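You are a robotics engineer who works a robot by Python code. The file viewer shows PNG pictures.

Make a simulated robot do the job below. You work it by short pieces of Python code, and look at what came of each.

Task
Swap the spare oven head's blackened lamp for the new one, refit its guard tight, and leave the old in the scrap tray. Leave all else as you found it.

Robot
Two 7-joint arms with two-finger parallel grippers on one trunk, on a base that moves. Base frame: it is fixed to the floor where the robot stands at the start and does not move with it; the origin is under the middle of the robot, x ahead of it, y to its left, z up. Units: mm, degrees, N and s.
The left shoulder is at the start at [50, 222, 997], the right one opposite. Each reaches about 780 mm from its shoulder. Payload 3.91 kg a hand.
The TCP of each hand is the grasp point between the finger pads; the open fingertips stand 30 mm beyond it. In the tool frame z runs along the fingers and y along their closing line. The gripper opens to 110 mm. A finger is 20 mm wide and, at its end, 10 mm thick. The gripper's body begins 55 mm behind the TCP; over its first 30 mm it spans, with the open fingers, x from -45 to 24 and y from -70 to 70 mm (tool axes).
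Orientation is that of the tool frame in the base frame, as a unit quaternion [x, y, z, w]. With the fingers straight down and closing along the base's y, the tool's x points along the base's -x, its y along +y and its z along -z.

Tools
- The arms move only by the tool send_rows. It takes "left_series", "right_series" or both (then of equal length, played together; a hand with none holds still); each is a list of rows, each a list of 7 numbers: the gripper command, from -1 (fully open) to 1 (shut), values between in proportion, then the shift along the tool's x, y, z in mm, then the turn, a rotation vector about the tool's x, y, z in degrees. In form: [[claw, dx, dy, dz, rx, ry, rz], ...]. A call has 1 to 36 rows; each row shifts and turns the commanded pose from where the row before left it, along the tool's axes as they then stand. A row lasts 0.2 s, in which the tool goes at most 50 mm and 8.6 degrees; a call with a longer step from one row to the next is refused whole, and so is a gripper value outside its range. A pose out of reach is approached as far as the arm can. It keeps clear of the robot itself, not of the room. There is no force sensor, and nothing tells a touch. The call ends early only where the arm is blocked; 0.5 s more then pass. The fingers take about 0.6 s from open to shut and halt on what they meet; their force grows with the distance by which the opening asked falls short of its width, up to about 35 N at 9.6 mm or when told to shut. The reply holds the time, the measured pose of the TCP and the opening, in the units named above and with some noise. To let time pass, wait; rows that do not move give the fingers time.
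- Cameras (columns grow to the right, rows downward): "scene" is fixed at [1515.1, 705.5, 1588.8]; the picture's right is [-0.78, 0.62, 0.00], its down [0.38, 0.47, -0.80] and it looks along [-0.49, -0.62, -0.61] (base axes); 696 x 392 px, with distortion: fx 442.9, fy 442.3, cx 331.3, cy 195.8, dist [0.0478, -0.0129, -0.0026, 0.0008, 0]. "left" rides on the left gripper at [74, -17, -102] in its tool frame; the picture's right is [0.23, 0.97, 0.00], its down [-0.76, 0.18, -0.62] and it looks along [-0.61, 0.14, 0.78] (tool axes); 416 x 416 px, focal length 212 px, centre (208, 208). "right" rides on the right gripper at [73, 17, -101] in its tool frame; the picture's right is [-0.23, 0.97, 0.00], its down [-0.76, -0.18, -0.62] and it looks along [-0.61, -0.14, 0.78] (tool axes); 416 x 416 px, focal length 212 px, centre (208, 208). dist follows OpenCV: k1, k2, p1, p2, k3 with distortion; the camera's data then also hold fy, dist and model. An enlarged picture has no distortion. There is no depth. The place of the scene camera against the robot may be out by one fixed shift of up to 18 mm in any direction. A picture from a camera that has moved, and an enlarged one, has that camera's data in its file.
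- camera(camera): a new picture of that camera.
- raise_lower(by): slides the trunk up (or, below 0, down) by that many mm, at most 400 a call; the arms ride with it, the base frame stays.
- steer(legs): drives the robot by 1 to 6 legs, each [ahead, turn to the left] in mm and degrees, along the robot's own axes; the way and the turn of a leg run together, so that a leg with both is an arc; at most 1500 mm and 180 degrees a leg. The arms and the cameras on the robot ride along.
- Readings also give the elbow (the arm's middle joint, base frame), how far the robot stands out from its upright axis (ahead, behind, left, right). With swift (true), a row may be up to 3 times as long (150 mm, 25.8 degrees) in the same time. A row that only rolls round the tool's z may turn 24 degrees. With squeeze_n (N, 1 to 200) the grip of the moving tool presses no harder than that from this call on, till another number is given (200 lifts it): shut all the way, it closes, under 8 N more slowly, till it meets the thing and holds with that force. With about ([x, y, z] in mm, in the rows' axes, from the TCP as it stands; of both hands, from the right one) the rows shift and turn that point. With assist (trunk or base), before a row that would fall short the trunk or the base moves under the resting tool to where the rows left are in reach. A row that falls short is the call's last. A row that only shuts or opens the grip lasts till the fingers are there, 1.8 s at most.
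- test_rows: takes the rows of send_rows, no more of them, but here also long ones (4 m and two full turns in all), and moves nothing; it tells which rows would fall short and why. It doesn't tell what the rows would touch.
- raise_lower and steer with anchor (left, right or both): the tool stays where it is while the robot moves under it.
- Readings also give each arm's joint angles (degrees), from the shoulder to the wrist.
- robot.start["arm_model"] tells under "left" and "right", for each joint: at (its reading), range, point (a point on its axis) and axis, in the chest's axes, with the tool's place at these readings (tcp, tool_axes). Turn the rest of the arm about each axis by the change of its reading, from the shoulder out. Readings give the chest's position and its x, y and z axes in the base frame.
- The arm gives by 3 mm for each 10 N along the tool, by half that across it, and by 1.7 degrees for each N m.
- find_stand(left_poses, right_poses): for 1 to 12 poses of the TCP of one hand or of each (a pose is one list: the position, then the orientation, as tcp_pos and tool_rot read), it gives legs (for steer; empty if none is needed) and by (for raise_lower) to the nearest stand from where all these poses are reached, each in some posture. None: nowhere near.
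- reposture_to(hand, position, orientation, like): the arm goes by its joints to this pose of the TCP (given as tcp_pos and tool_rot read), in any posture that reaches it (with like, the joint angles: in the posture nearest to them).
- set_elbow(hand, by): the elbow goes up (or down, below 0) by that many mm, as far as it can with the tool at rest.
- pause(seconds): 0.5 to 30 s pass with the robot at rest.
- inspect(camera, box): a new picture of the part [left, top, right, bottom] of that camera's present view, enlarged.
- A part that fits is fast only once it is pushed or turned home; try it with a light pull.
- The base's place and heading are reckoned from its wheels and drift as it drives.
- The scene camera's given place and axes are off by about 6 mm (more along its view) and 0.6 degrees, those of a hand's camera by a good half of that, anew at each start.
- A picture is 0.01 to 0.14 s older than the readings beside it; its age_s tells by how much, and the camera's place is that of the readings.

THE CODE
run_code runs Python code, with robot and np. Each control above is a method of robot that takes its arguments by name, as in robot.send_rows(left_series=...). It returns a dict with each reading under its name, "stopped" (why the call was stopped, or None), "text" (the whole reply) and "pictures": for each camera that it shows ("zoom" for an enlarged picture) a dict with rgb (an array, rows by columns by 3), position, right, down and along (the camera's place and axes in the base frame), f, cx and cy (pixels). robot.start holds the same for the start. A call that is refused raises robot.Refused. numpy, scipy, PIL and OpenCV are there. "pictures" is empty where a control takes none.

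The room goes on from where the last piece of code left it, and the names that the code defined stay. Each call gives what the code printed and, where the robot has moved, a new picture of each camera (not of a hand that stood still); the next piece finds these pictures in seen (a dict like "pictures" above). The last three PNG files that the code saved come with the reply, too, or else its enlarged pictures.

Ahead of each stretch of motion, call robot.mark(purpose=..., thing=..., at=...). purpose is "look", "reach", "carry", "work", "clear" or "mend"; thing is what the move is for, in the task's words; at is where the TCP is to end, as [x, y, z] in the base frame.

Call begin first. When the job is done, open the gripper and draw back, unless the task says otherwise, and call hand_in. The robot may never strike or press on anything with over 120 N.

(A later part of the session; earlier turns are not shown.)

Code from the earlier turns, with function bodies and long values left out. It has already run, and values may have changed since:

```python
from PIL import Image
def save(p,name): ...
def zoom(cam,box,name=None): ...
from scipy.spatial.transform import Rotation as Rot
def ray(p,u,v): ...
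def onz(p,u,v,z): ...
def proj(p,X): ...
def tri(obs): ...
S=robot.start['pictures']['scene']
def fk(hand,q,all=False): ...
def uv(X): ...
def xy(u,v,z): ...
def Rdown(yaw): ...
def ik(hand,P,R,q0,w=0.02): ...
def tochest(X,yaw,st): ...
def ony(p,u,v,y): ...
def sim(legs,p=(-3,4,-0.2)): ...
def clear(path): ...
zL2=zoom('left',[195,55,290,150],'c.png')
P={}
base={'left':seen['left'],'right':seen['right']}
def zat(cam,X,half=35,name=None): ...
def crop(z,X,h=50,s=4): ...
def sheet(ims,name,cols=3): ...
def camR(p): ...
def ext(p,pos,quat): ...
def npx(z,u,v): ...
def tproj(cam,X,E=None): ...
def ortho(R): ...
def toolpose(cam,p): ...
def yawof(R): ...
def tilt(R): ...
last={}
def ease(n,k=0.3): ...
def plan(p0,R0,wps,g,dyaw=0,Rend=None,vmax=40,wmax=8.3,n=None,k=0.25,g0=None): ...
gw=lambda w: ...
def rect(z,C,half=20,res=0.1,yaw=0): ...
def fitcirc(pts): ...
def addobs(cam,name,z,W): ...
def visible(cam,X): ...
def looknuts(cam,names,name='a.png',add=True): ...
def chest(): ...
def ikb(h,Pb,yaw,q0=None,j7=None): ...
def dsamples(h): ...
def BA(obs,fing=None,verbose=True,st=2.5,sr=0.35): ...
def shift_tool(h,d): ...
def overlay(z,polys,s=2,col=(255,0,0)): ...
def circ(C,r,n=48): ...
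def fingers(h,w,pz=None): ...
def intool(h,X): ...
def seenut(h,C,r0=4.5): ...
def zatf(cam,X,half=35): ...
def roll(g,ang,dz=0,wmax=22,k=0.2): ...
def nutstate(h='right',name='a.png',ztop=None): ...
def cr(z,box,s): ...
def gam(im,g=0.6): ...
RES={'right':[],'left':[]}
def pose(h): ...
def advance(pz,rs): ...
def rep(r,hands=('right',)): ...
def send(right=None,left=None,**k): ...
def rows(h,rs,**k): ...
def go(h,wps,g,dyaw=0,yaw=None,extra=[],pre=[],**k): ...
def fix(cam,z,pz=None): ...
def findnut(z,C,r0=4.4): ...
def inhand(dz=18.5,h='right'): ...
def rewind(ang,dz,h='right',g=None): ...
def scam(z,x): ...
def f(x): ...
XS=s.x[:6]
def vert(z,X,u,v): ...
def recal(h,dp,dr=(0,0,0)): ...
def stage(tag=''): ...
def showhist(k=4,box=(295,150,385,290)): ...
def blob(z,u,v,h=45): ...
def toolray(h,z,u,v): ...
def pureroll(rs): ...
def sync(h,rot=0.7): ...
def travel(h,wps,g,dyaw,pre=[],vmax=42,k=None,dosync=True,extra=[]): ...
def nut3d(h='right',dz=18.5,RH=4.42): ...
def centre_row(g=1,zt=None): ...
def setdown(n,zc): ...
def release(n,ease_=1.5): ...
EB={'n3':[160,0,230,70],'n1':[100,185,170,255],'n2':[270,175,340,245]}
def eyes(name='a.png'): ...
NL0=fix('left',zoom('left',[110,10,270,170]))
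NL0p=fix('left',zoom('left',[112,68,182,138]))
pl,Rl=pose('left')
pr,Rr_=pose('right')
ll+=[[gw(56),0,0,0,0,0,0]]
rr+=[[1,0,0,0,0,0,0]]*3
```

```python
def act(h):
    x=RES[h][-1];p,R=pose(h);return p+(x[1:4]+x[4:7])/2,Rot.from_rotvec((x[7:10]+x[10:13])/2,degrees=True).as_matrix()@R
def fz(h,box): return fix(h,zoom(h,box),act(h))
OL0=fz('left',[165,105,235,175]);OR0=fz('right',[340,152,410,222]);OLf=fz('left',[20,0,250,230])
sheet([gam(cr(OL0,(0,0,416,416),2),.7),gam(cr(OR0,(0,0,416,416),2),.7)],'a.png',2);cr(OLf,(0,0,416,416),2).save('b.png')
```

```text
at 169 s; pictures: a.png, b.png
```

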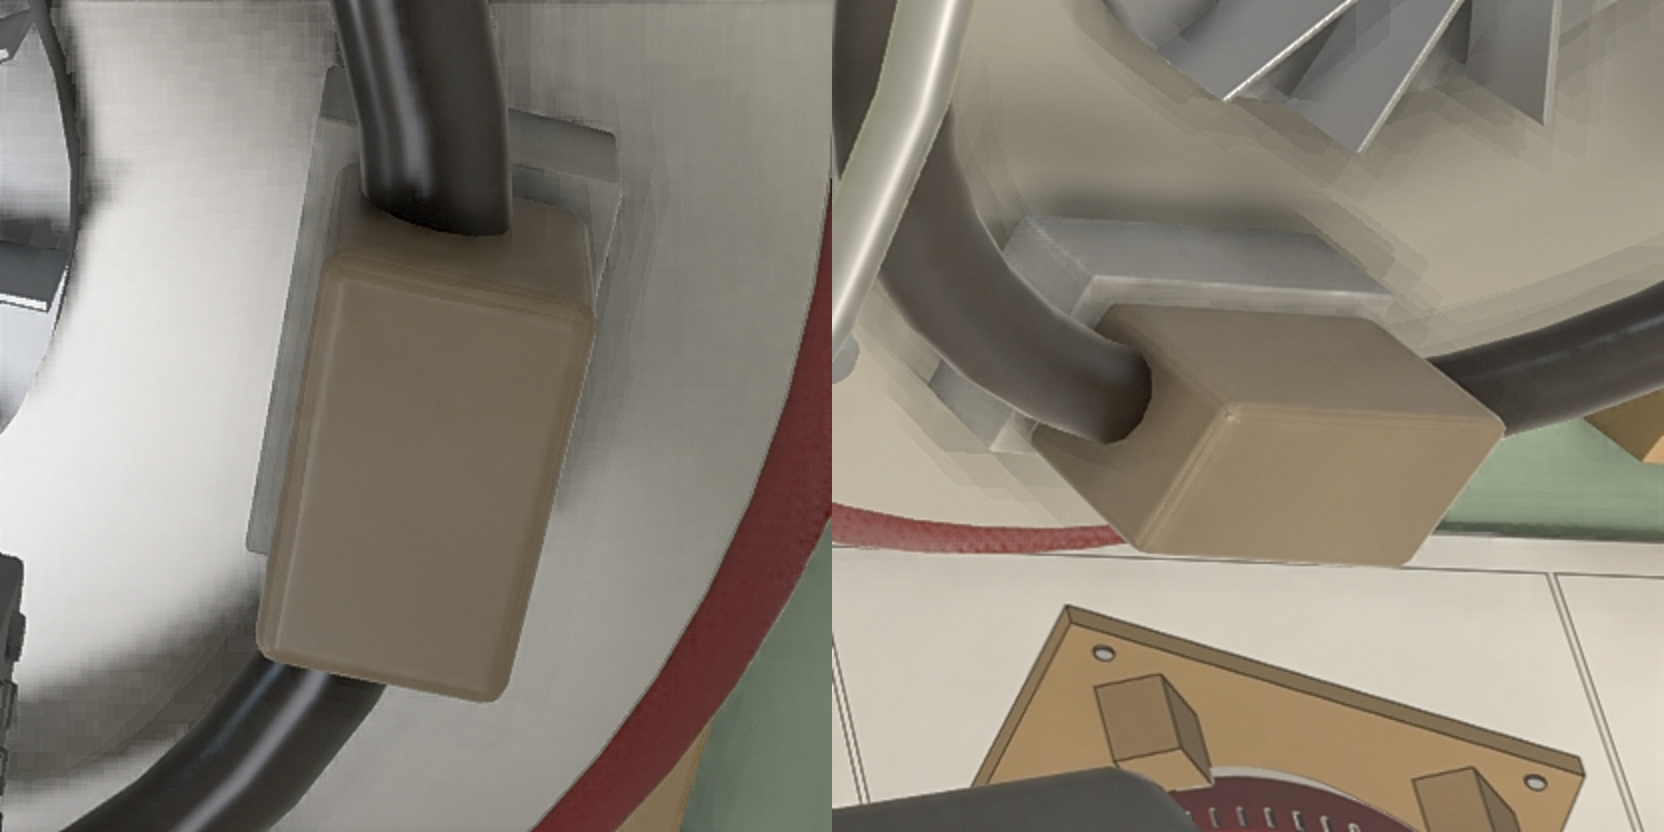

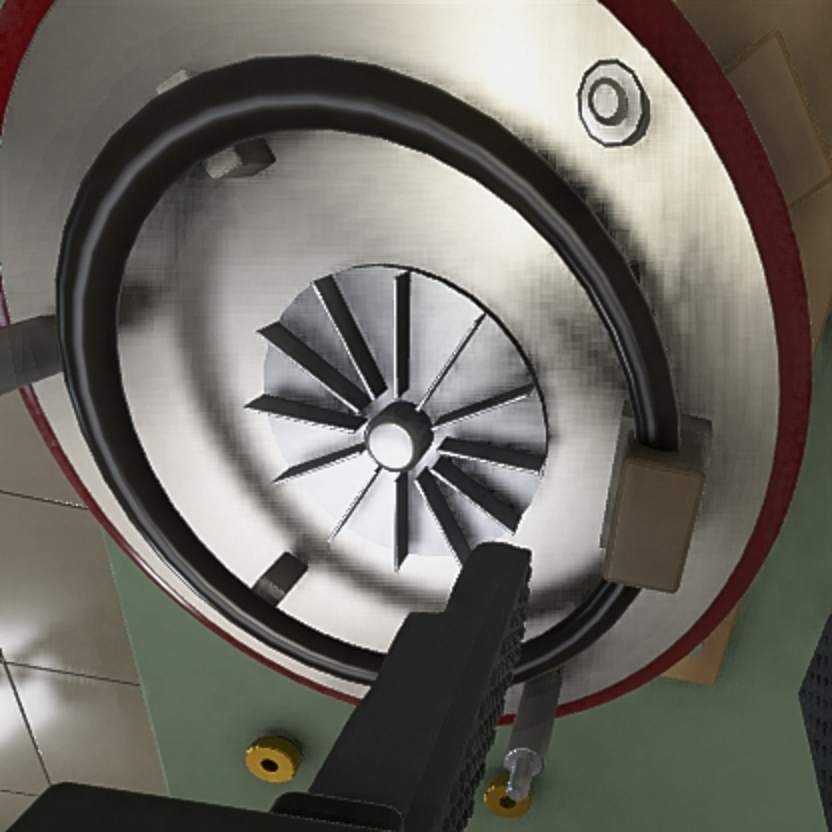

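```python
cl=dict(A=(326,258),B=(594,311),C=(502,706),D=(253,655));crr=dict(D=(397,405),A=(675,420),B=(575,570),C=(302,548))
Q={}
for k in 'ABCD':
    X,e=tri([(OL0,*np.array(cl[k])/2),(OR0,*np.array(crr[k])/2)]);Q[k]=X;print(k,X,np.array(e))
zt=np.mean([Q[k][2] for k in Q]);QL={k:onz(OL0,*np.array(cl[k])/2,zt) for k in cl};cen=np.mean(list(QL.values()),0)
ax=(QL['A']+QL['B']-QL['C']-QL['D'])/2;ay=(QL['B']+QL['C']-QL['A']-QL['D'])/2
print(zt,cen,np.mean(list(Q.values()),0),np.linalg.norm(ax),np.linalg.norm(ay),np.degrees(np.arctan2(ax[1],ax[0])),np.degrees(np.arctan2(ay[1],ay[0]))+90)
QR={k:onz(OR0,*np.array(crr[k])/2,zt) for k in cl}
print('plug bottom',vert(OR0,QR['D'],278/2,305/2),vert(OR0,QR['A'],538/2,318/2),vert(OR0,QR['C'],197/2,440/2))
Ds=onz(OR0,129,139.5,965);print('socket',Ds,onz(OR0,563/2,147,965),vert(OR0,Ds,97,107))
print('stud n2 seen by left',onz(OLf,604/2,100/2,1012.6),'n1',onz(OLf,520/2,793/2,1012.6),P['n2'],P['n1'],'hub',onz(OLf,390/2,446/2,975))
```

```text
A [ 966.12 -101.42  991.46] [0.5 0.5]
B [ 969.86 -120.23  992.04] [0.27 0.27]
C [ 939.01 -125.37  991.3 ] [0.68 0.68]
D [ 935.84 -106.37  991.52] [0.31 0.31]
991.5794952216959 [ 952.6  -113.78  991.58] [ 952.71 -113.35  991.58] 30.9140801424573 19.30167851998849 9.494772031248425 10.087993494712947
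plug bottom 970.2903893238491 969.9223714571824 970.1753321064529
socket [ 936.2  -105.86  965.  ] [971.69 -99.54 965.  ] 950.6028661015661
stud n2 seen by left [1023.35  -79.52 1012.6 ] n1 [ 877.35 -104.33 1012.6 ] [1023.45  -78.61 1018.29] [ 874.72 -102.71 1018.25] hub [942.   -48.55 975.  ]
at 169 s; pictures: none, as the robot has not moved
```

```python
def halfsync(h,k=0.5):
    x=RES[h][-1].copy();d=k*(x[1:4]+x[4:7])/2;r=k*(x[7:10]+x[10:13])/2;recal(h,d,r);RES[h].append(np.r_[x[0],x[1:4]-d,x[4:7]-d,x[7:10]-r,x[10:13]-r])
PL=np.array([952.6,-113.6,991.6]);halfsync('left')
robot.mark(purpose='reach',thing='blackened lamp',at=[PL[0],PL[1],1004])
go('left',[[PL[0],PL[1],1035],[PL[0],PL[1],1004]],gw(37),yaw=9.5,vmax=16,extra=[[gw(37),0,0,0,0,0,0]])
PB=[165,145,245,225]
def box3(C,yaw,a=16,b=10,h=22):
    c,s=np.cos(np.radians(yaw)),np.sin(np.radians(yaw));u=np.array([c,s,0]);v=np.array([-s,c,0]);C=np.array(C)
    t=[C+i*a*u+j*b*v for i,j in ((1,1),(1,-1),(-1,-1),(-1,1),(1,1))];return [t,[x-[0,0,h] for x in t]]
zl=fz('left',PB);zr=fz('right',[340,152,410,222])
sheet([overlay(zl,box3(PL,9.5)+fingers('left',37,act('left'))),overlay(zr,box3(PL,9.5)+fingers('left',37,act('left')))],'a.png',2)
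```

```text
t=171.7 left cmd [ 952.6 -113.6 1004. ] yaw 9.5 | cam [0.54 2.29 0.02] [ 0.17 -0.03 -0.26] | read [-0.6  1.9  0.4] [ 0.11  0.01 -0.21] | w 36.3 q [112.9, 10.7, -107.2, 85.3, 114.0, -80.1, -15.9]
at 172 s; pictures: scene, left, a.png
```

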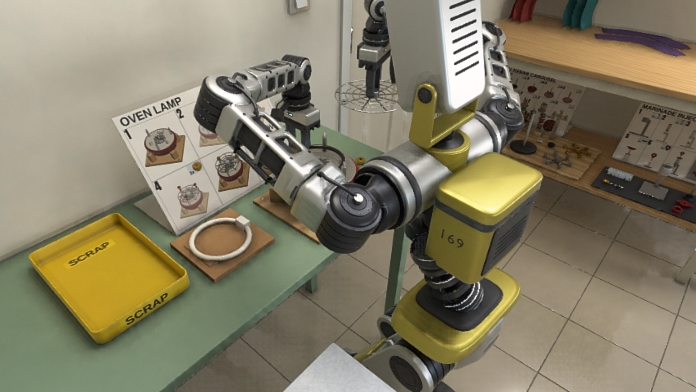

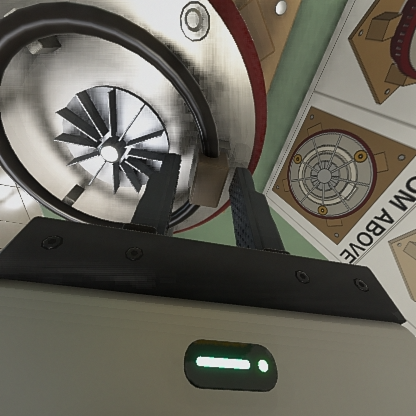

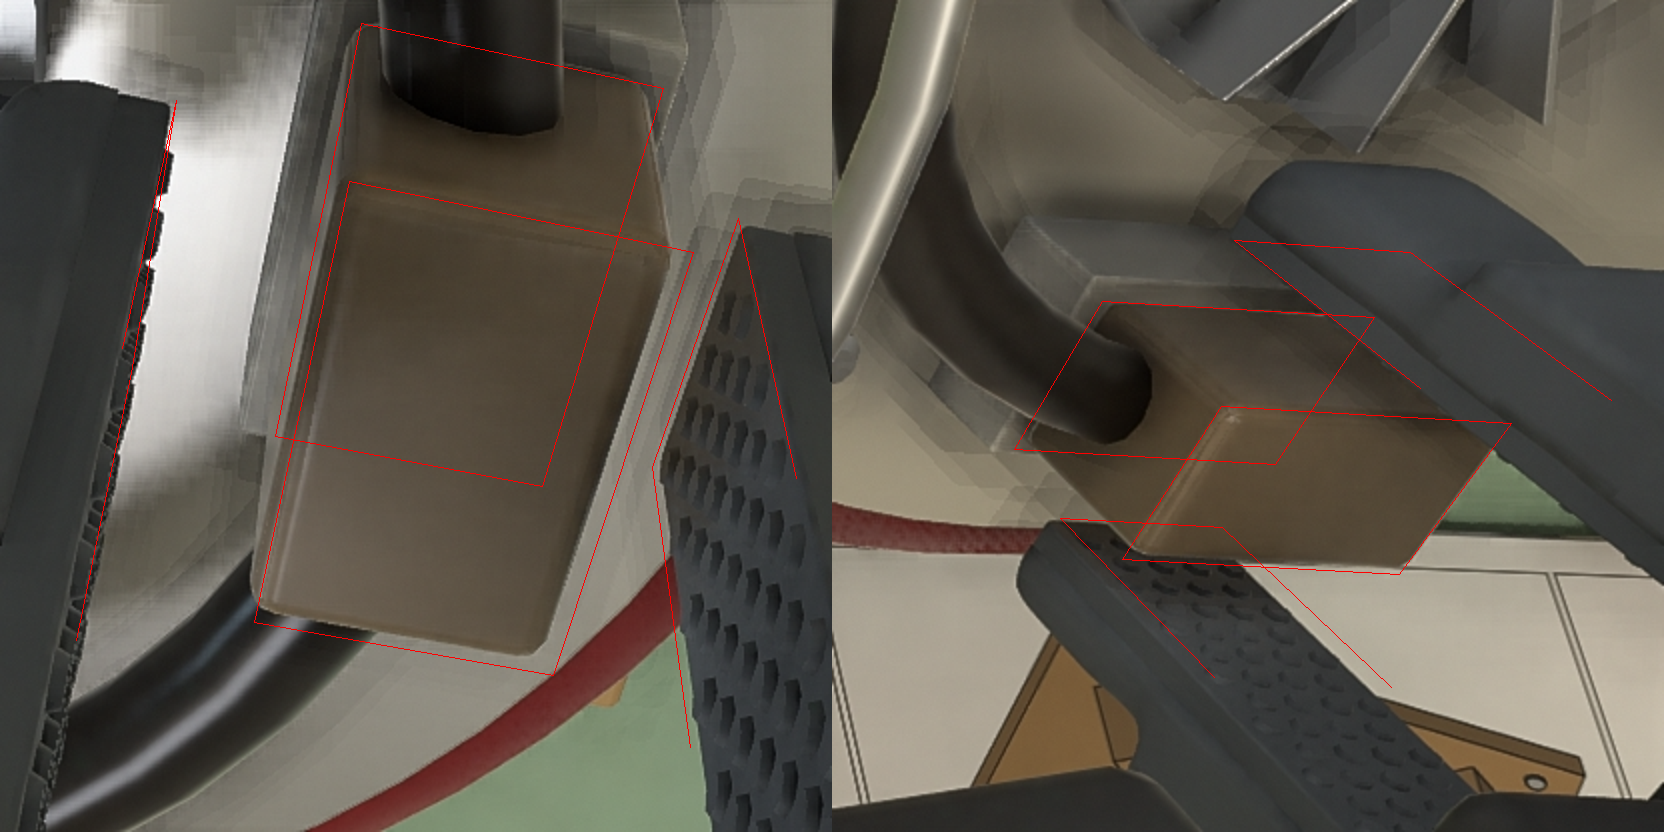

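```python
rows('left',[[gw(37),0.3,1.2,0,0,0,0],[1,0,0,0,0,0,0]])
LREF=pose('left');LACT=act('left');print(LACT[0],yawof(LACT[1]),tilt(LACT[1]))
LB={'plug':PB,'stud':[160,0,230,70],'hub':[75,115,145,185],'ringL':[0,60,80,140],'ringT':[50,0,130,80],'full':[0,0,260,260]}
def lrefs(): 
    d={n:fz('left',b) for n,b in LB.items()};d['right']=fz('right',[340,152,410,222]);return d
def showl(d,name='a.png'): sheet([Image.fromarray(d[n]['rgb']) for n in ('plug','stud','hub','ringL','full','right')],name)
LZ0=lrefs();showl(LZ0)
```

```text
t=172.6 left cmd [ 953.09 -114.73 1004.  ] yaw 9.5 | cam [0.57 0.58 2.42] [ 0.21 -0.01  0.26] | read [0.81 2.33 1.2 ] [0.22 0.13 0.26] | w 18.9 q [113.4, 10.5, -108.2, 85.2, 114.7, -79.4, -15.9]
[ 953.78 -113.28 1005.81] 9.75778208392371 [-0.06  0.22]
at 173 s; pictures: scene, left, a.png
```

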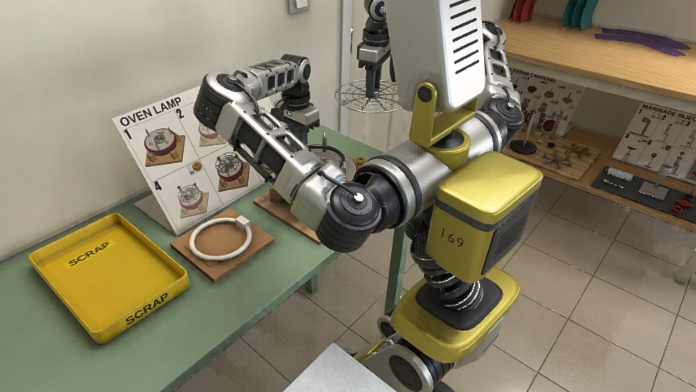

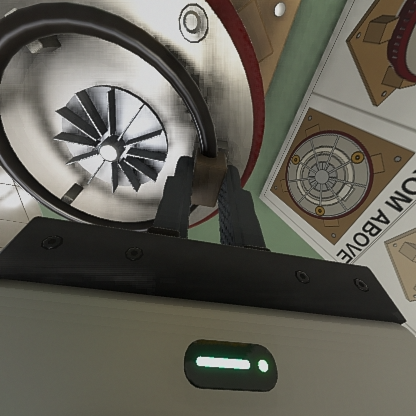

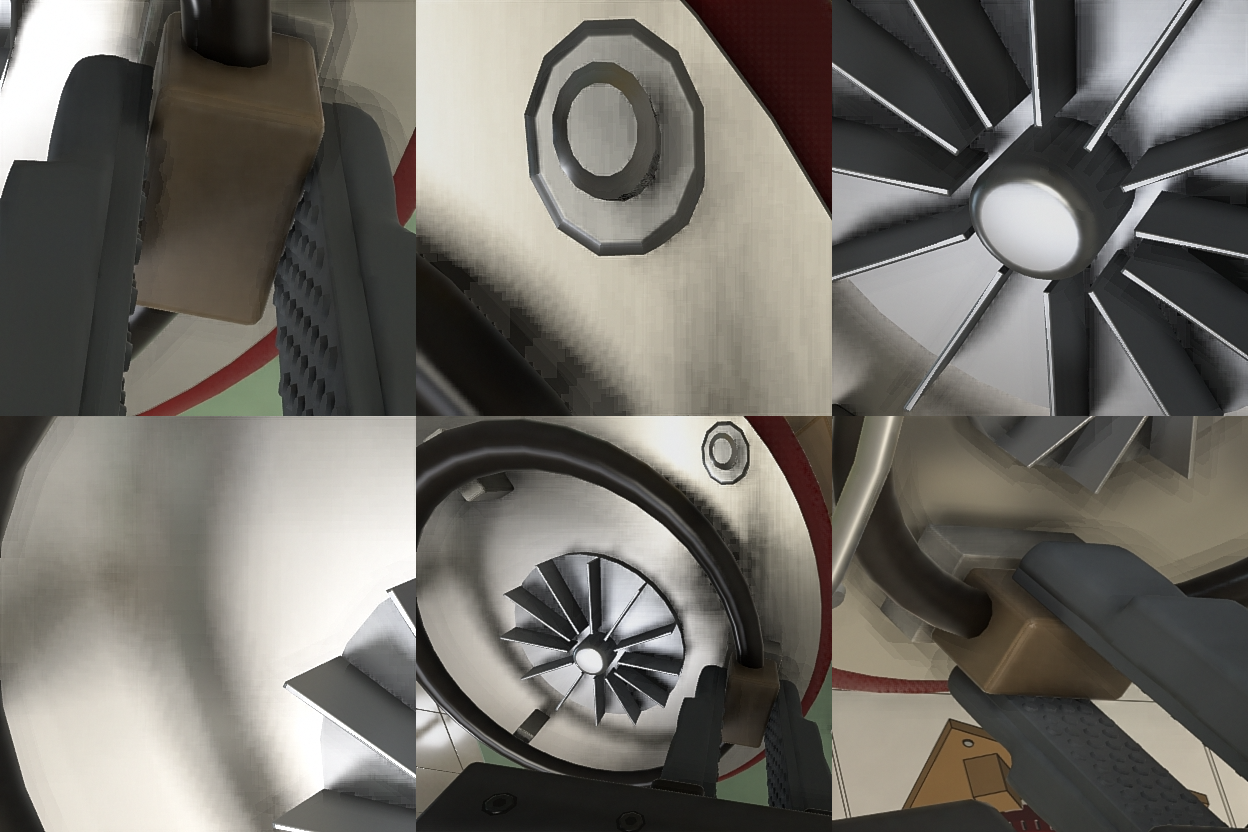

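```python
robot.mark(purpose='work',thing='blackened lamp: pull out of its socket',at=[953,-114,1022])
rows('left',[[1,0,0,-1.5,0,0,0]]*4);LZ1=lrefs();showl(LZ1)
```

```text
t=173.5 left cmd [ 953.09 -114.73 1010.  ] yaw 9.5 | cam [ 0.56  0.49 -3.58] [ 0.21 -0.01  0.24] | read [ 0.81  2.33 -4.8 ] [0.22 0.13 0.26] | w 18.9 q [113.4, 10.5, -108.1, 85.3, 114.7, -79.5, -15.8]
at 174 s; pictures: scene, a.png
```

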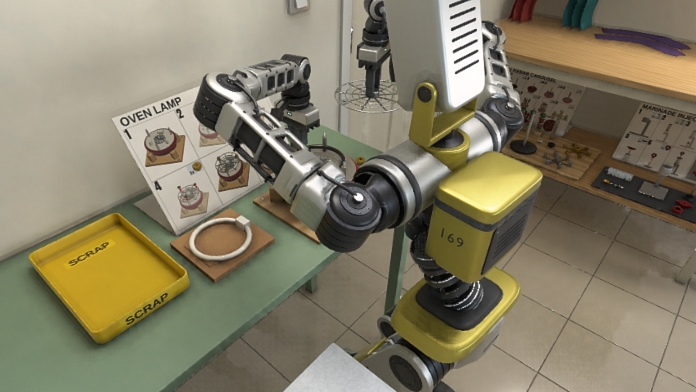

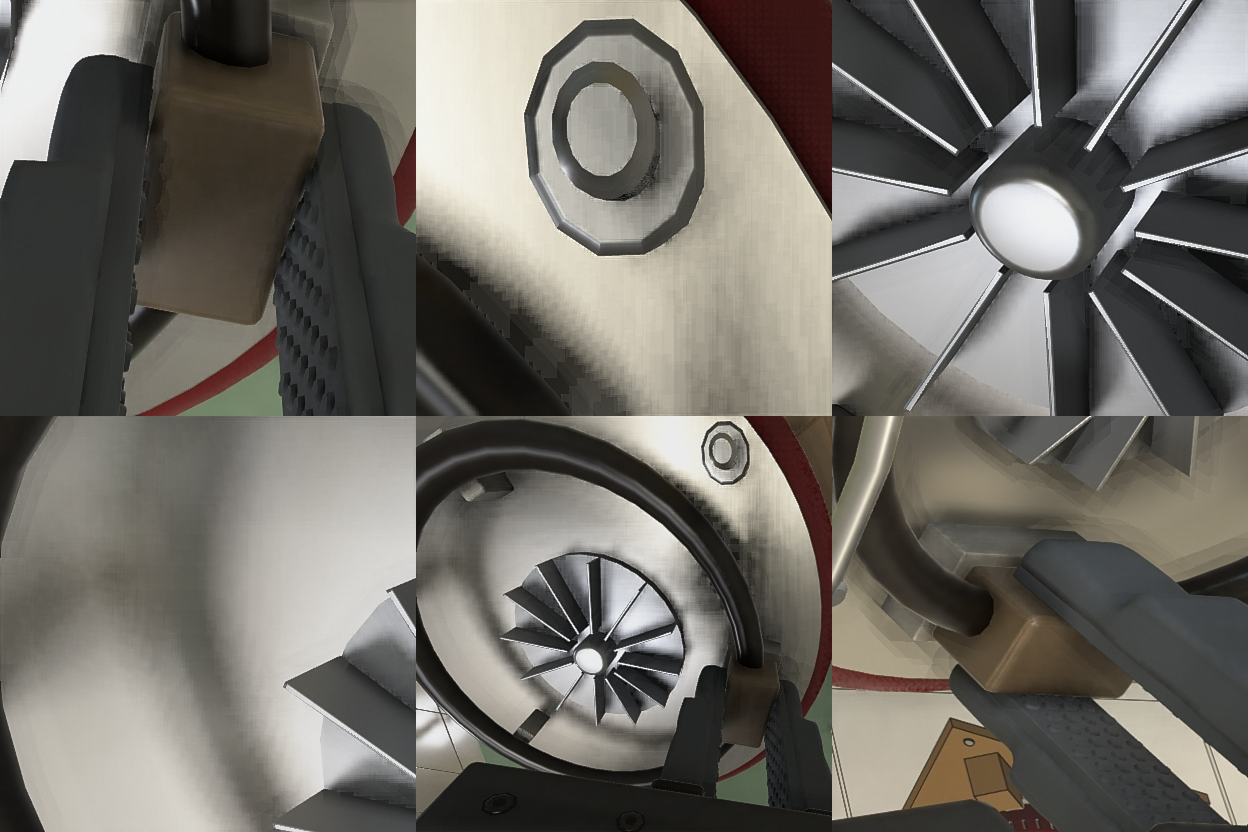

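```python
rows('left',[[1,0,0,-1.25,0,0,0]]*4);LZ1=lrefs();showl(LZ1)
```

```text
t=174.6 left cmd [ 953.09 -114.73 1015.  ] yaw 9.5 | cam [ 0.12  0.29 -0.76] [0.11 0.05 0.18] | read [0.61 0.83 0.3 ] [0.22 0.13 0.26] | w 18.9 q [114.1, 10.6, -107.4, 84.8, 115.3, -80.6, -16.1]
at 175 s; pictures: scene, left, a.png
```

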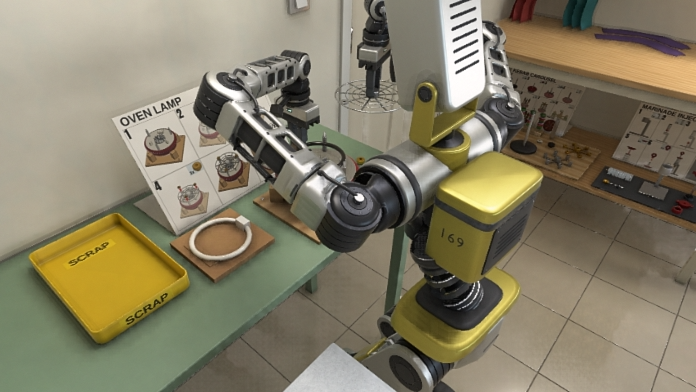

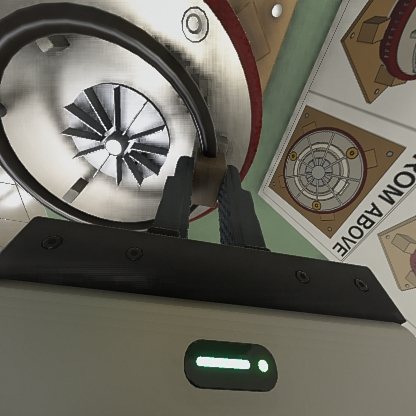

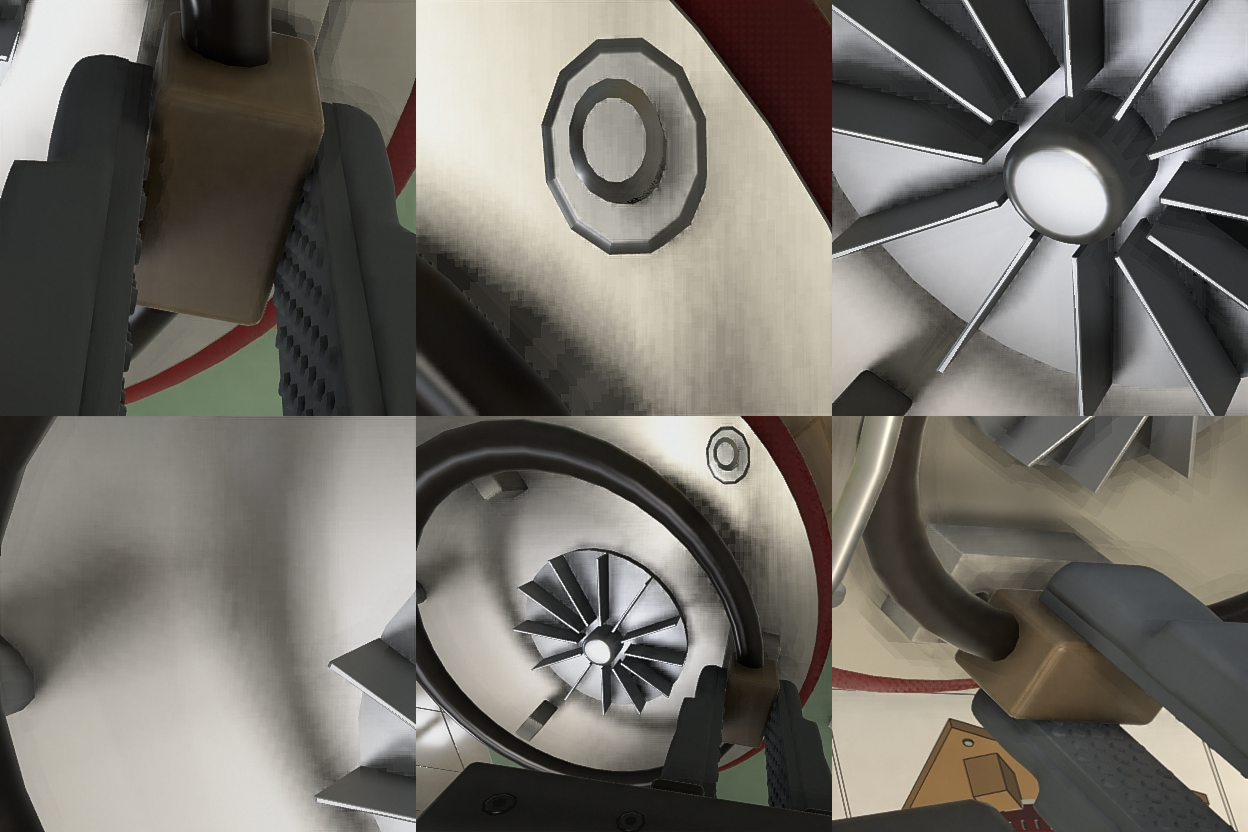

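```python
LP1=pose('left');rows('left',[[1,0,0,-2.5,0,0,0]]*4);LZ2=lrefs();LP2=pose('left');showl(LZ2)
sheet([gam(cr(d['right'],(40,100,240,300),4),.7) for d in (LZ1,LZ2)],'b.png',2)
```

```text
t=175.7 left cmd [ 953.09 -114.73 1025.  ] yaw 9.5 | cam [-0.99  1.91  0.16] [0.2  0.1  0.12] | read [-1.49  2.13 -0.4 ] [0.22 0.13 0.26] | w 18.8 q [114.8, 10.6, -106.5, 84.3, 115.9, -81.8, -16.4]
at 176 s; pictures: scene, left, a.png, b.png
```

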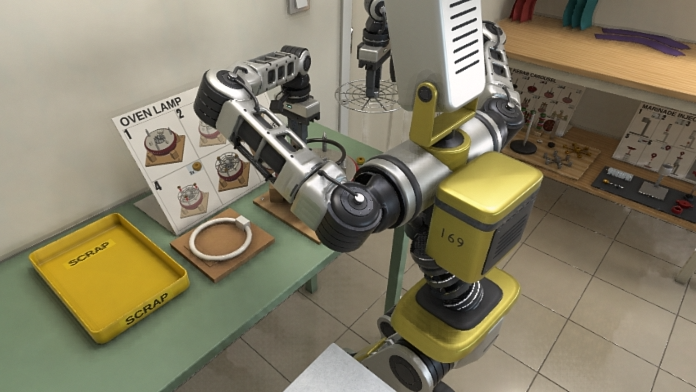

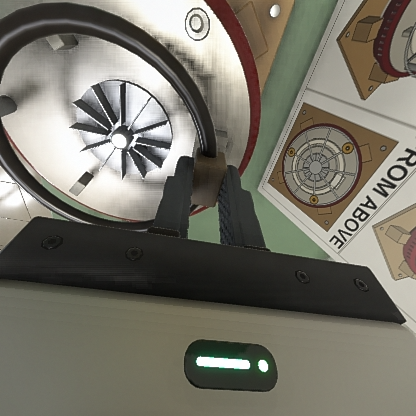

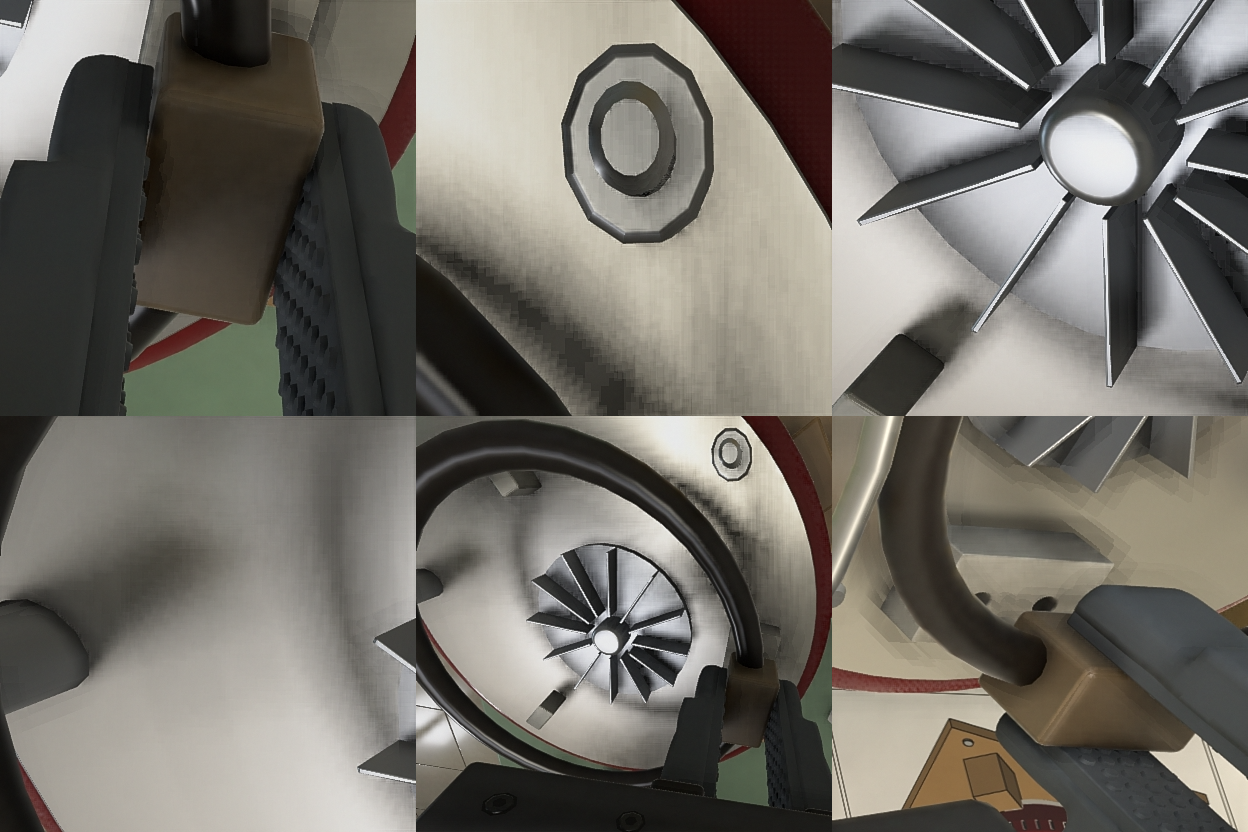

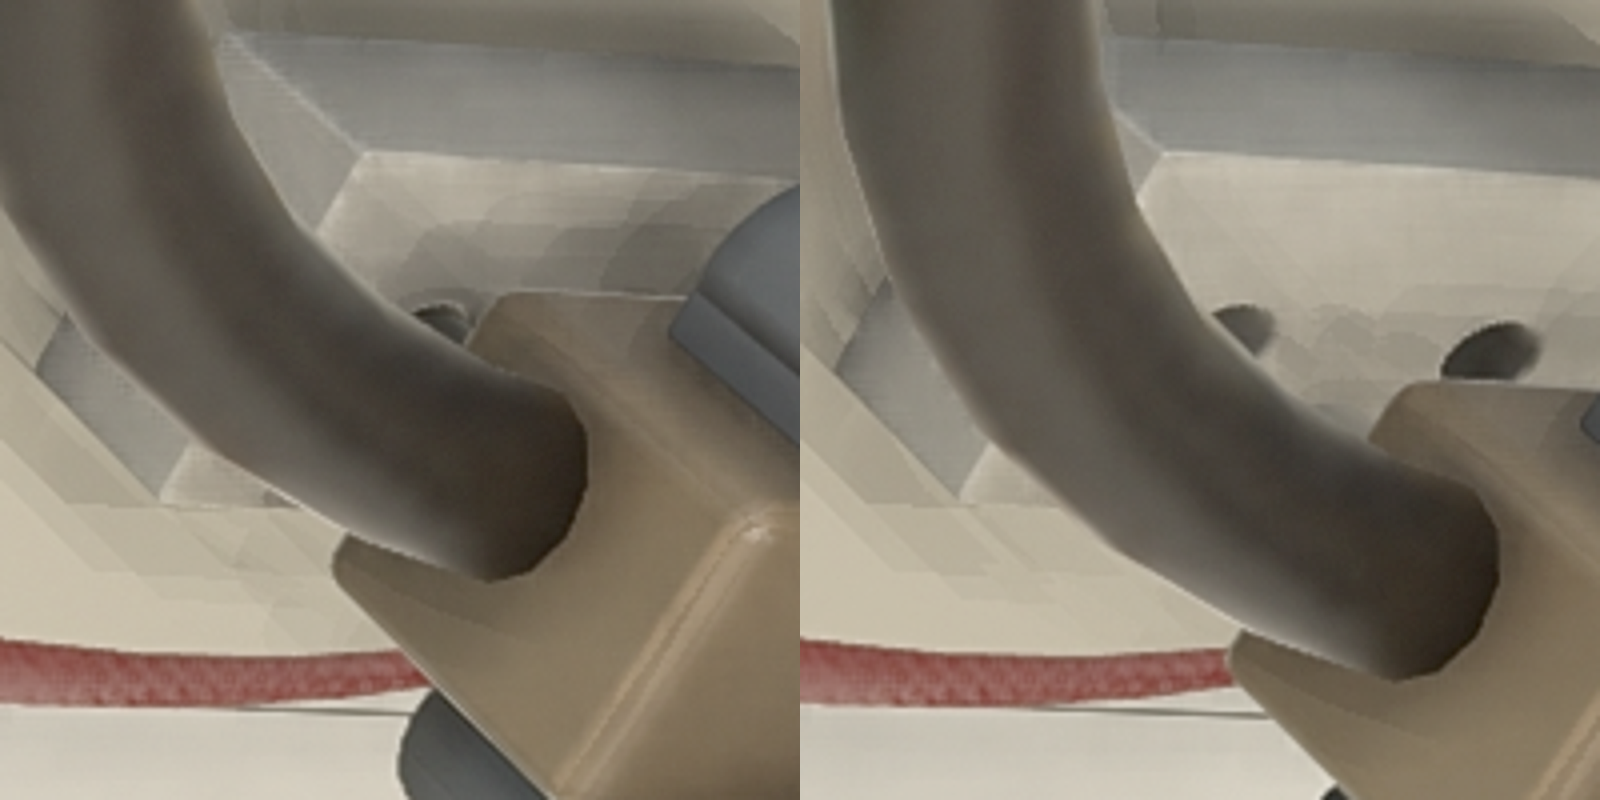

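```python
Sf=scam(S,XS);BL=fix('left',base['left'],toolpose('left',base['left']))
for n,a,b in (('near-left',(98,336),(373,105)),('near-right',(188,275),(296,92)),('far-right',(116,213),(259,195))):
    X,e=tri([(Sf,*a),(BL,*b)]);print(n,X,uv(X),np.array(e))
print('far-left',uv(onz(Sf,29,256,885)))
TP=xy(769,-310,0);print(TP)
p,R=pose('left')
Rend=Rdown(-30)@Rot.from_euler('x',-4,degrees=True).as_matrix()
up=plan(p,R,[[p[0],p[1],1065]],1,Rend=R,n=4,k=0)
up=[[1,0,0,-d,0,0,0] for d in (4,10,16,20)]
p1,R1=advance((p,R),up)
rs=up+plan(p1,R1,[[p1[0],p1[1],1110],[1150,-120,1100],[TP[0],TP[1],1040],[TP[0],TP[1],915]],1,dyaw=-39.5,Rend=Rend,vmax=40)+[[1,0,0,0,0,0,0]]
print(len(rs),robot.test_rows(left_series=rs)['text'])
pe,Re=advance((p,R),rs);ring=[pe+Re@np.array([73*np.cos(a),-67+73*np.sin(a),30]) for a in np.linspace(0,2*np.pi,40)]
zs=scam(zoom('scene',[10,190,290,350]),XS);overlay(zs,[ring,[pe,pe+Re@[0,0,44]]]).save('a.png')
```

```text
near-left [1522.4    49.33  883.58] [ 893.19 -148.28  883.58] [2.5 2.5]
near-right [1331.03   16.11  882.23] [ 698.95 -148.78  882.23] [1.96 1.96]
far-right [1378.56 -283.69  881.71] [ 695.29 -452.3   881.71] [1.71 1.71]
far-left [ 891.01 -450.19  885.  ]
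[1427.24 -131.      0.  ]
26 every row is in reach
at 176 s; pictures: scene, a.png
```

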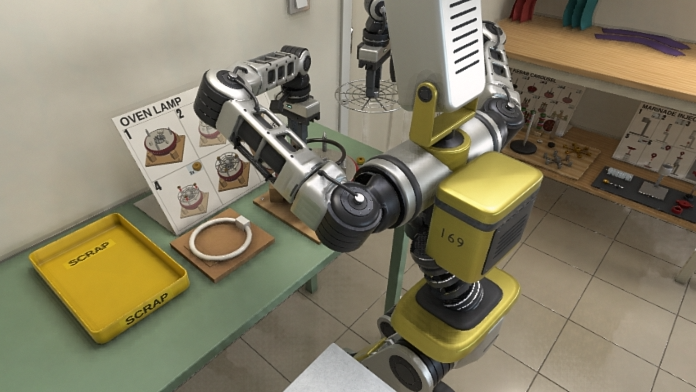

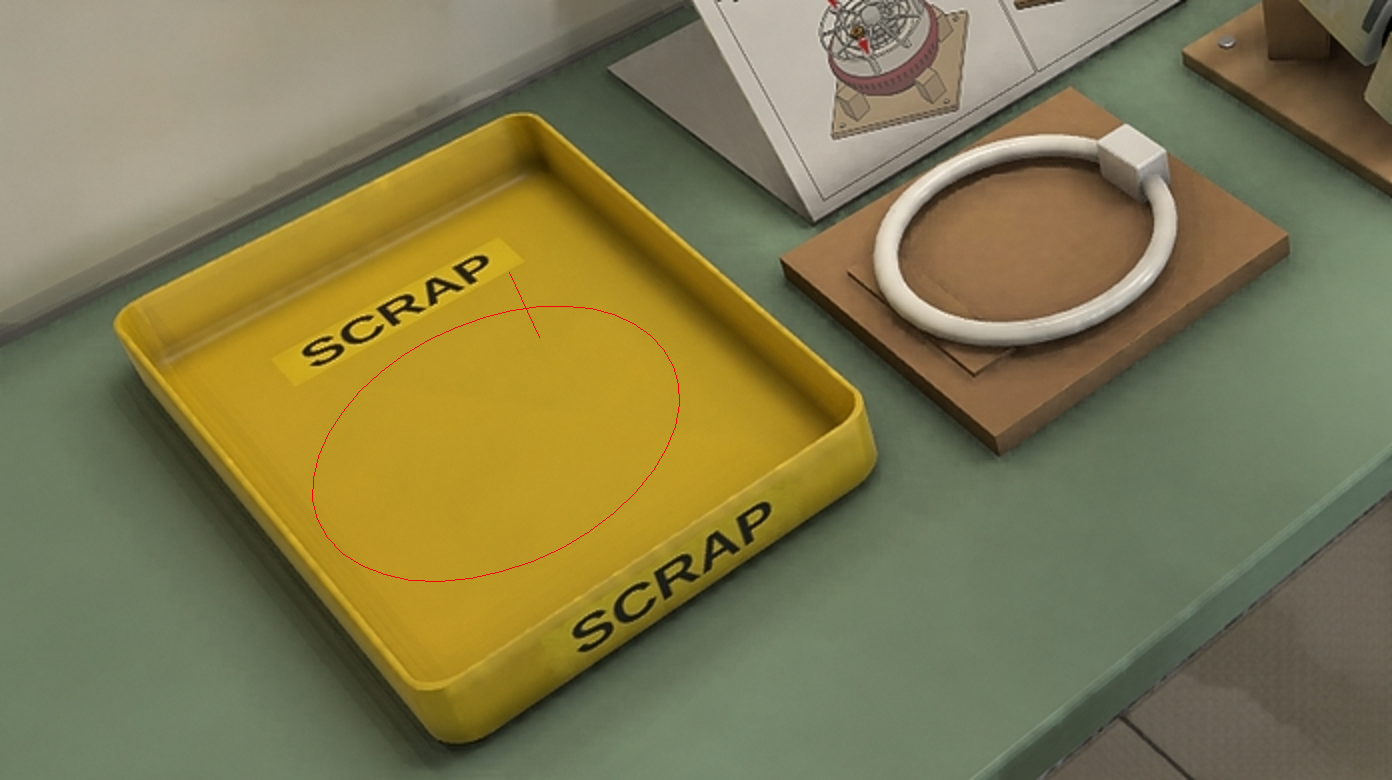

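```python
TP=xy(752,-312,0);robot.mark(purpose='carry',thing='blackened lamp to the scrap tray',at=[TP[0],TP[1],897])
rs=up+plan(p1,R1,[[p1[0],p1[1],1110],[1150,-115,1100],[TP[0],TP[1],1040],[TP[0],TP[1],912]],1,dyaw=-39.5,Rend=Rend,vmax=40)
t=robot.test_rows(left_series=rs)['text'];print(t)
if t=='every row is in reach':
    rows('left',rs);print(last['left_elbow'])
    ST1=zoom('scene',[40,225,180,305],'a.png');SK=fz('right',[340,152,410,222]);gam(cr(SK,(0,50,416,330),2),.8).save('b.png')
```

```text
every row is in reach
t=180.8 left cmd [1410.82 -135.84  912.  ] yaw -30.0 | cam [ 2.41  1.91 -1.14] [ 0.31 -0.01  0.12] | read [2.38 1.44 0.4 ] [0.45 0.01 0.42] | w 18.8 q [100.2, 62.0, -111.3, 70.3, 100.6, -76.9, -117.8]
[1410.8, 160.7, 1149.2]
at 181 s; pictures: scene, left, a.png, b.png
```

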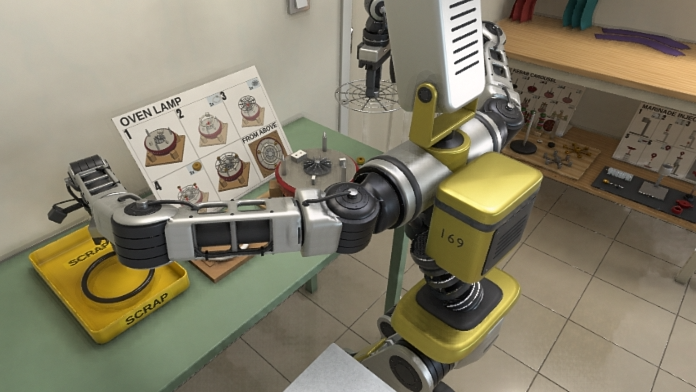

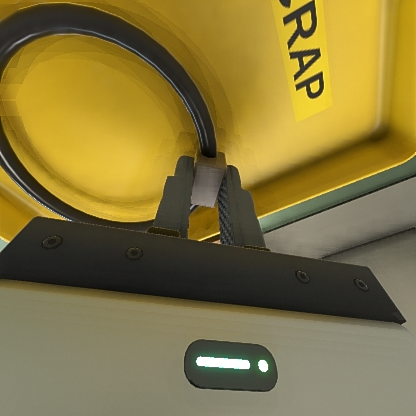

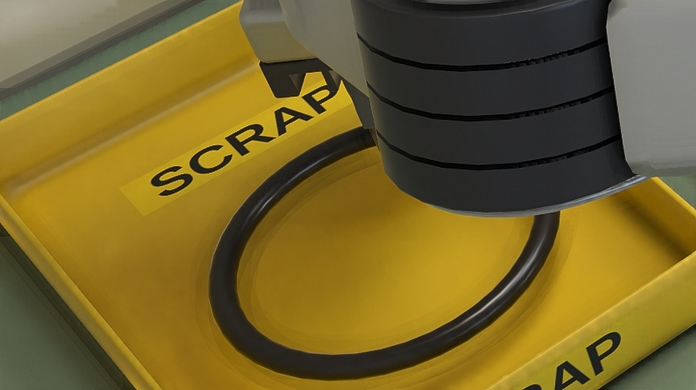

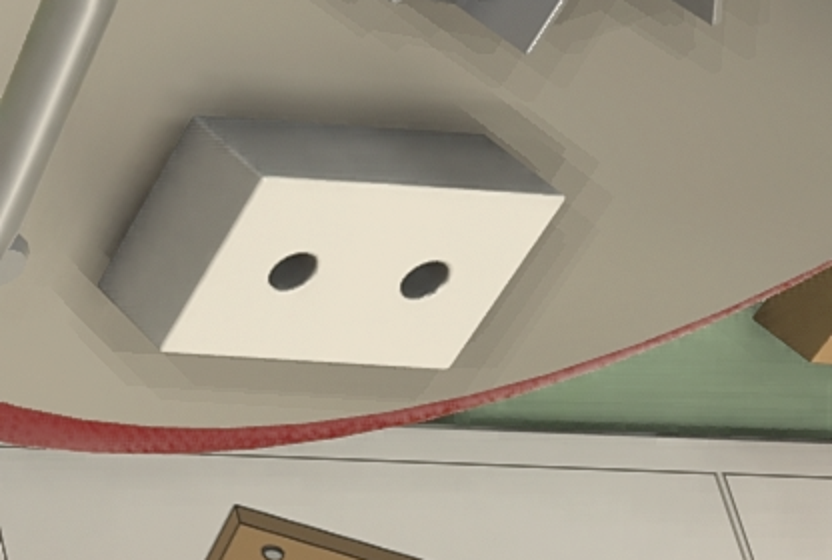

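```python
def vrows(h,dzs,g):
    p,R=pose(h);return [[g,*(R.T@np.array([0,0,-d])),0,0,0] for d in dzs]
rows('left',vrows('left',[5,5,3,2,1.5],1));za_=zoom('left',[0,0,260,260])
if act('left')[0][2]-pose('left')[0][2]<1.8:
    rows('left',vrows('left',[1.5,1.5],1))
zb_=zoom('left',[0,0,260,260]);sheet([Image.fromarray(x['rgb']) for x in (LZ2['full'],za_,zb_)],'a.png');zoom('scene',[40,225,180,305],'b.png')
```

```text
t=182.1 left cmd [1410.82 -135.84  895.5 ] yaw -30.0 | cam [0.57 2.26 3.53] [ 0.02 -0.12 -0.14] | read [-0.32  1.54  5.4 ] [ 0.08 -0.03 -0.05] | w 18.8 q [98.4, 61.9, -111.1, 70.5, 100.3, -75.1, -117.8]
at 182 s; pictures: scene, left, a.png, b.png
```

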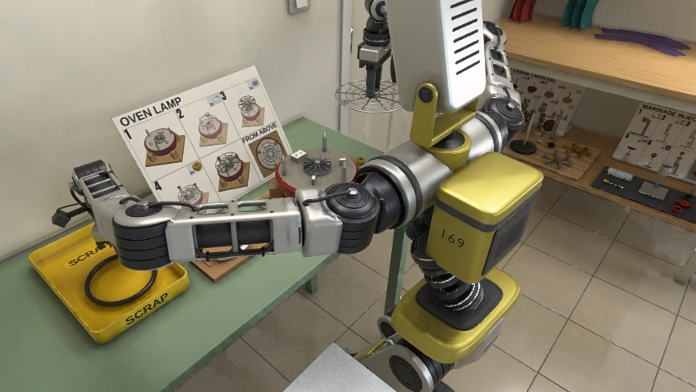

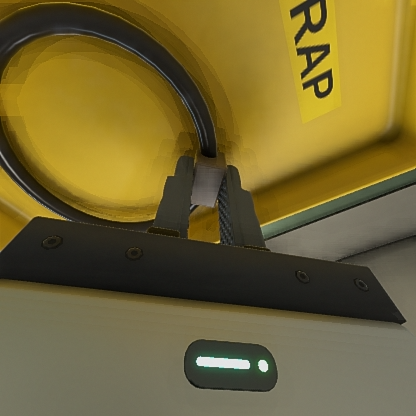

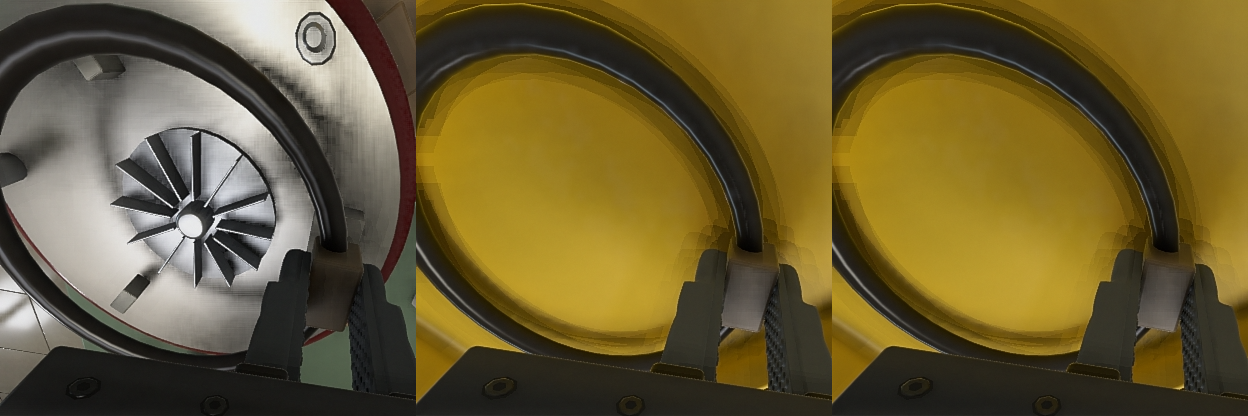

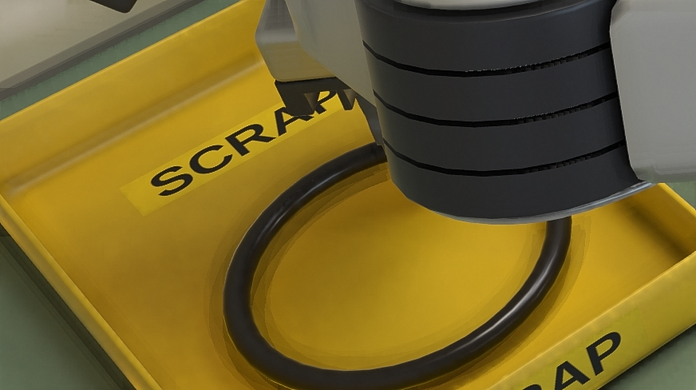

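```python
nl=[(156,141),(244,152),(246,298),(162,288)]
sc_=[(1167,152),(1137,170),(1098,143),(1130,124)]
for a,b in zip(nl,sc_):
    X,e=tri([(NL0p,*a),(zs,b[0]/2,b[1]/2)]);print(X,np.array(e))
for zt in (885,888,891):
    q=np.array([onz(NL0p,*a,zt) for a in nl]);ax=(q[0]+q[1]-q[2]-q[3])/2;ay=(q[1]+q[2]-q[0]-q[3])/2
    print(zt,q.mean(0),np.linalg.norm(ax),np.linalg.norm(ay),np.degrees(np.arctan2(ax[1],ax[0])),np.degrees(np.arctan2(ay[1],ay[0])))
zL2f=fix('left',zL2,toolpose('left',zL2));print(tri([(zL2f,93,217),(NL0p,203,222)]))
rp=np.array([onz(NL0,*a,875) for a in [(218,100),(347,245),(225,379),(130,136),(310,150),(310,338),(130,338)]]);print(fitcirc(rp[:,:2]))
```

```text
[1146.79  -50.1   886.81] [1.14 1.14]
[1165.89  -46.09  888.38] [1.25 1.25]
[1170.25  -77.16  887.37] [1.53 1.53]
[1150.44  -81.05  886.39] [1.82 1.82]
885 [1159.29  -64.75  885.  ] 31.578967776330437 19.552451180854785 98.34734154651622 10.52384885545894
888 [1159.85  -63.85  888.  ] 31.27794818109295 19.3660717215245 98.34734154651593 10.523848855458938
891 [1160.42  -62.95  891.  ] 30.97692858585554 19.179692262194326 98.3473415465165 10.523848855458853
(array([1157.57,  -66.7 ,  875.83]), [np.float64(0.695481191324204), np.float64(0.6954811913240543)])
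(array([1223.74,  -53.84,   70.07]), np.float64(0.4266478720683011))
at 182 s; pictures: none, as the robot has not moved
```

```python
p,R=pose('left');robot.mark(purpose='clear',thing='blackened lamp',at=[p[0],p[1],935])
G2=gw(40)
rows('left',vrows('left',[-3.5],1)+[[G2,0,0,0,0,0,0]]+vrows('left',[-6,-12,-18],G2))
NP=np.array([1159.2,-64.2,887.0]);robot.mark(purpose='reach',thing='new lamp',at=[NP[0],NP[1],901])
p,R=pose('left')
rs=plan(p,R,[[p[0],p[1],985],[NP[0],NP[1],990],[NP[0],NP[1],945]],G2,dyaw=-80.6-yawof(R),vmax=36)+[[G2,0,0,0,0,0,0]]
t=robot.test_rows(left_series=rs)['text'];print(t)
if t=='every row is in reach':
    rows('left',rs);NL1=fz('left',[165,115,235,185]);overlay(NL1,box3(NP,-80.6,15.6,9.7)).save('a.png');zoom('scene',[40,225,180,305],'b.png')
```

```text
t=183.7 left cmd [1410.82 -135.84  935.  ] yaw -30.0 | cam [ 0.75 -0.06 -2.39] [-0.05 -0.12 -0.07] | read [-0.52  1.14 -1.1 ] [ 0.07 -0.03 -0.16] | w 39.9 q [104.6, 61.9, -113.1, 70.9, 101.6, -79.2, -117.7]
every row is in reach
t=186.6 left cmd [1159.2  -64.2  945. ] yaw -80.6 | cam [-0.5   0.33 -0.38] [-0.03  0.03  0.13] | read [-1.4  1.3 -0.7] [0.16 0.01 0.09] | w 39.9 q [107.4, 50.6, -109.7, 112.1, 98.0, -80.3, -115.9]
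at 187 s; pictures: scene, left, a.png, b.png
```

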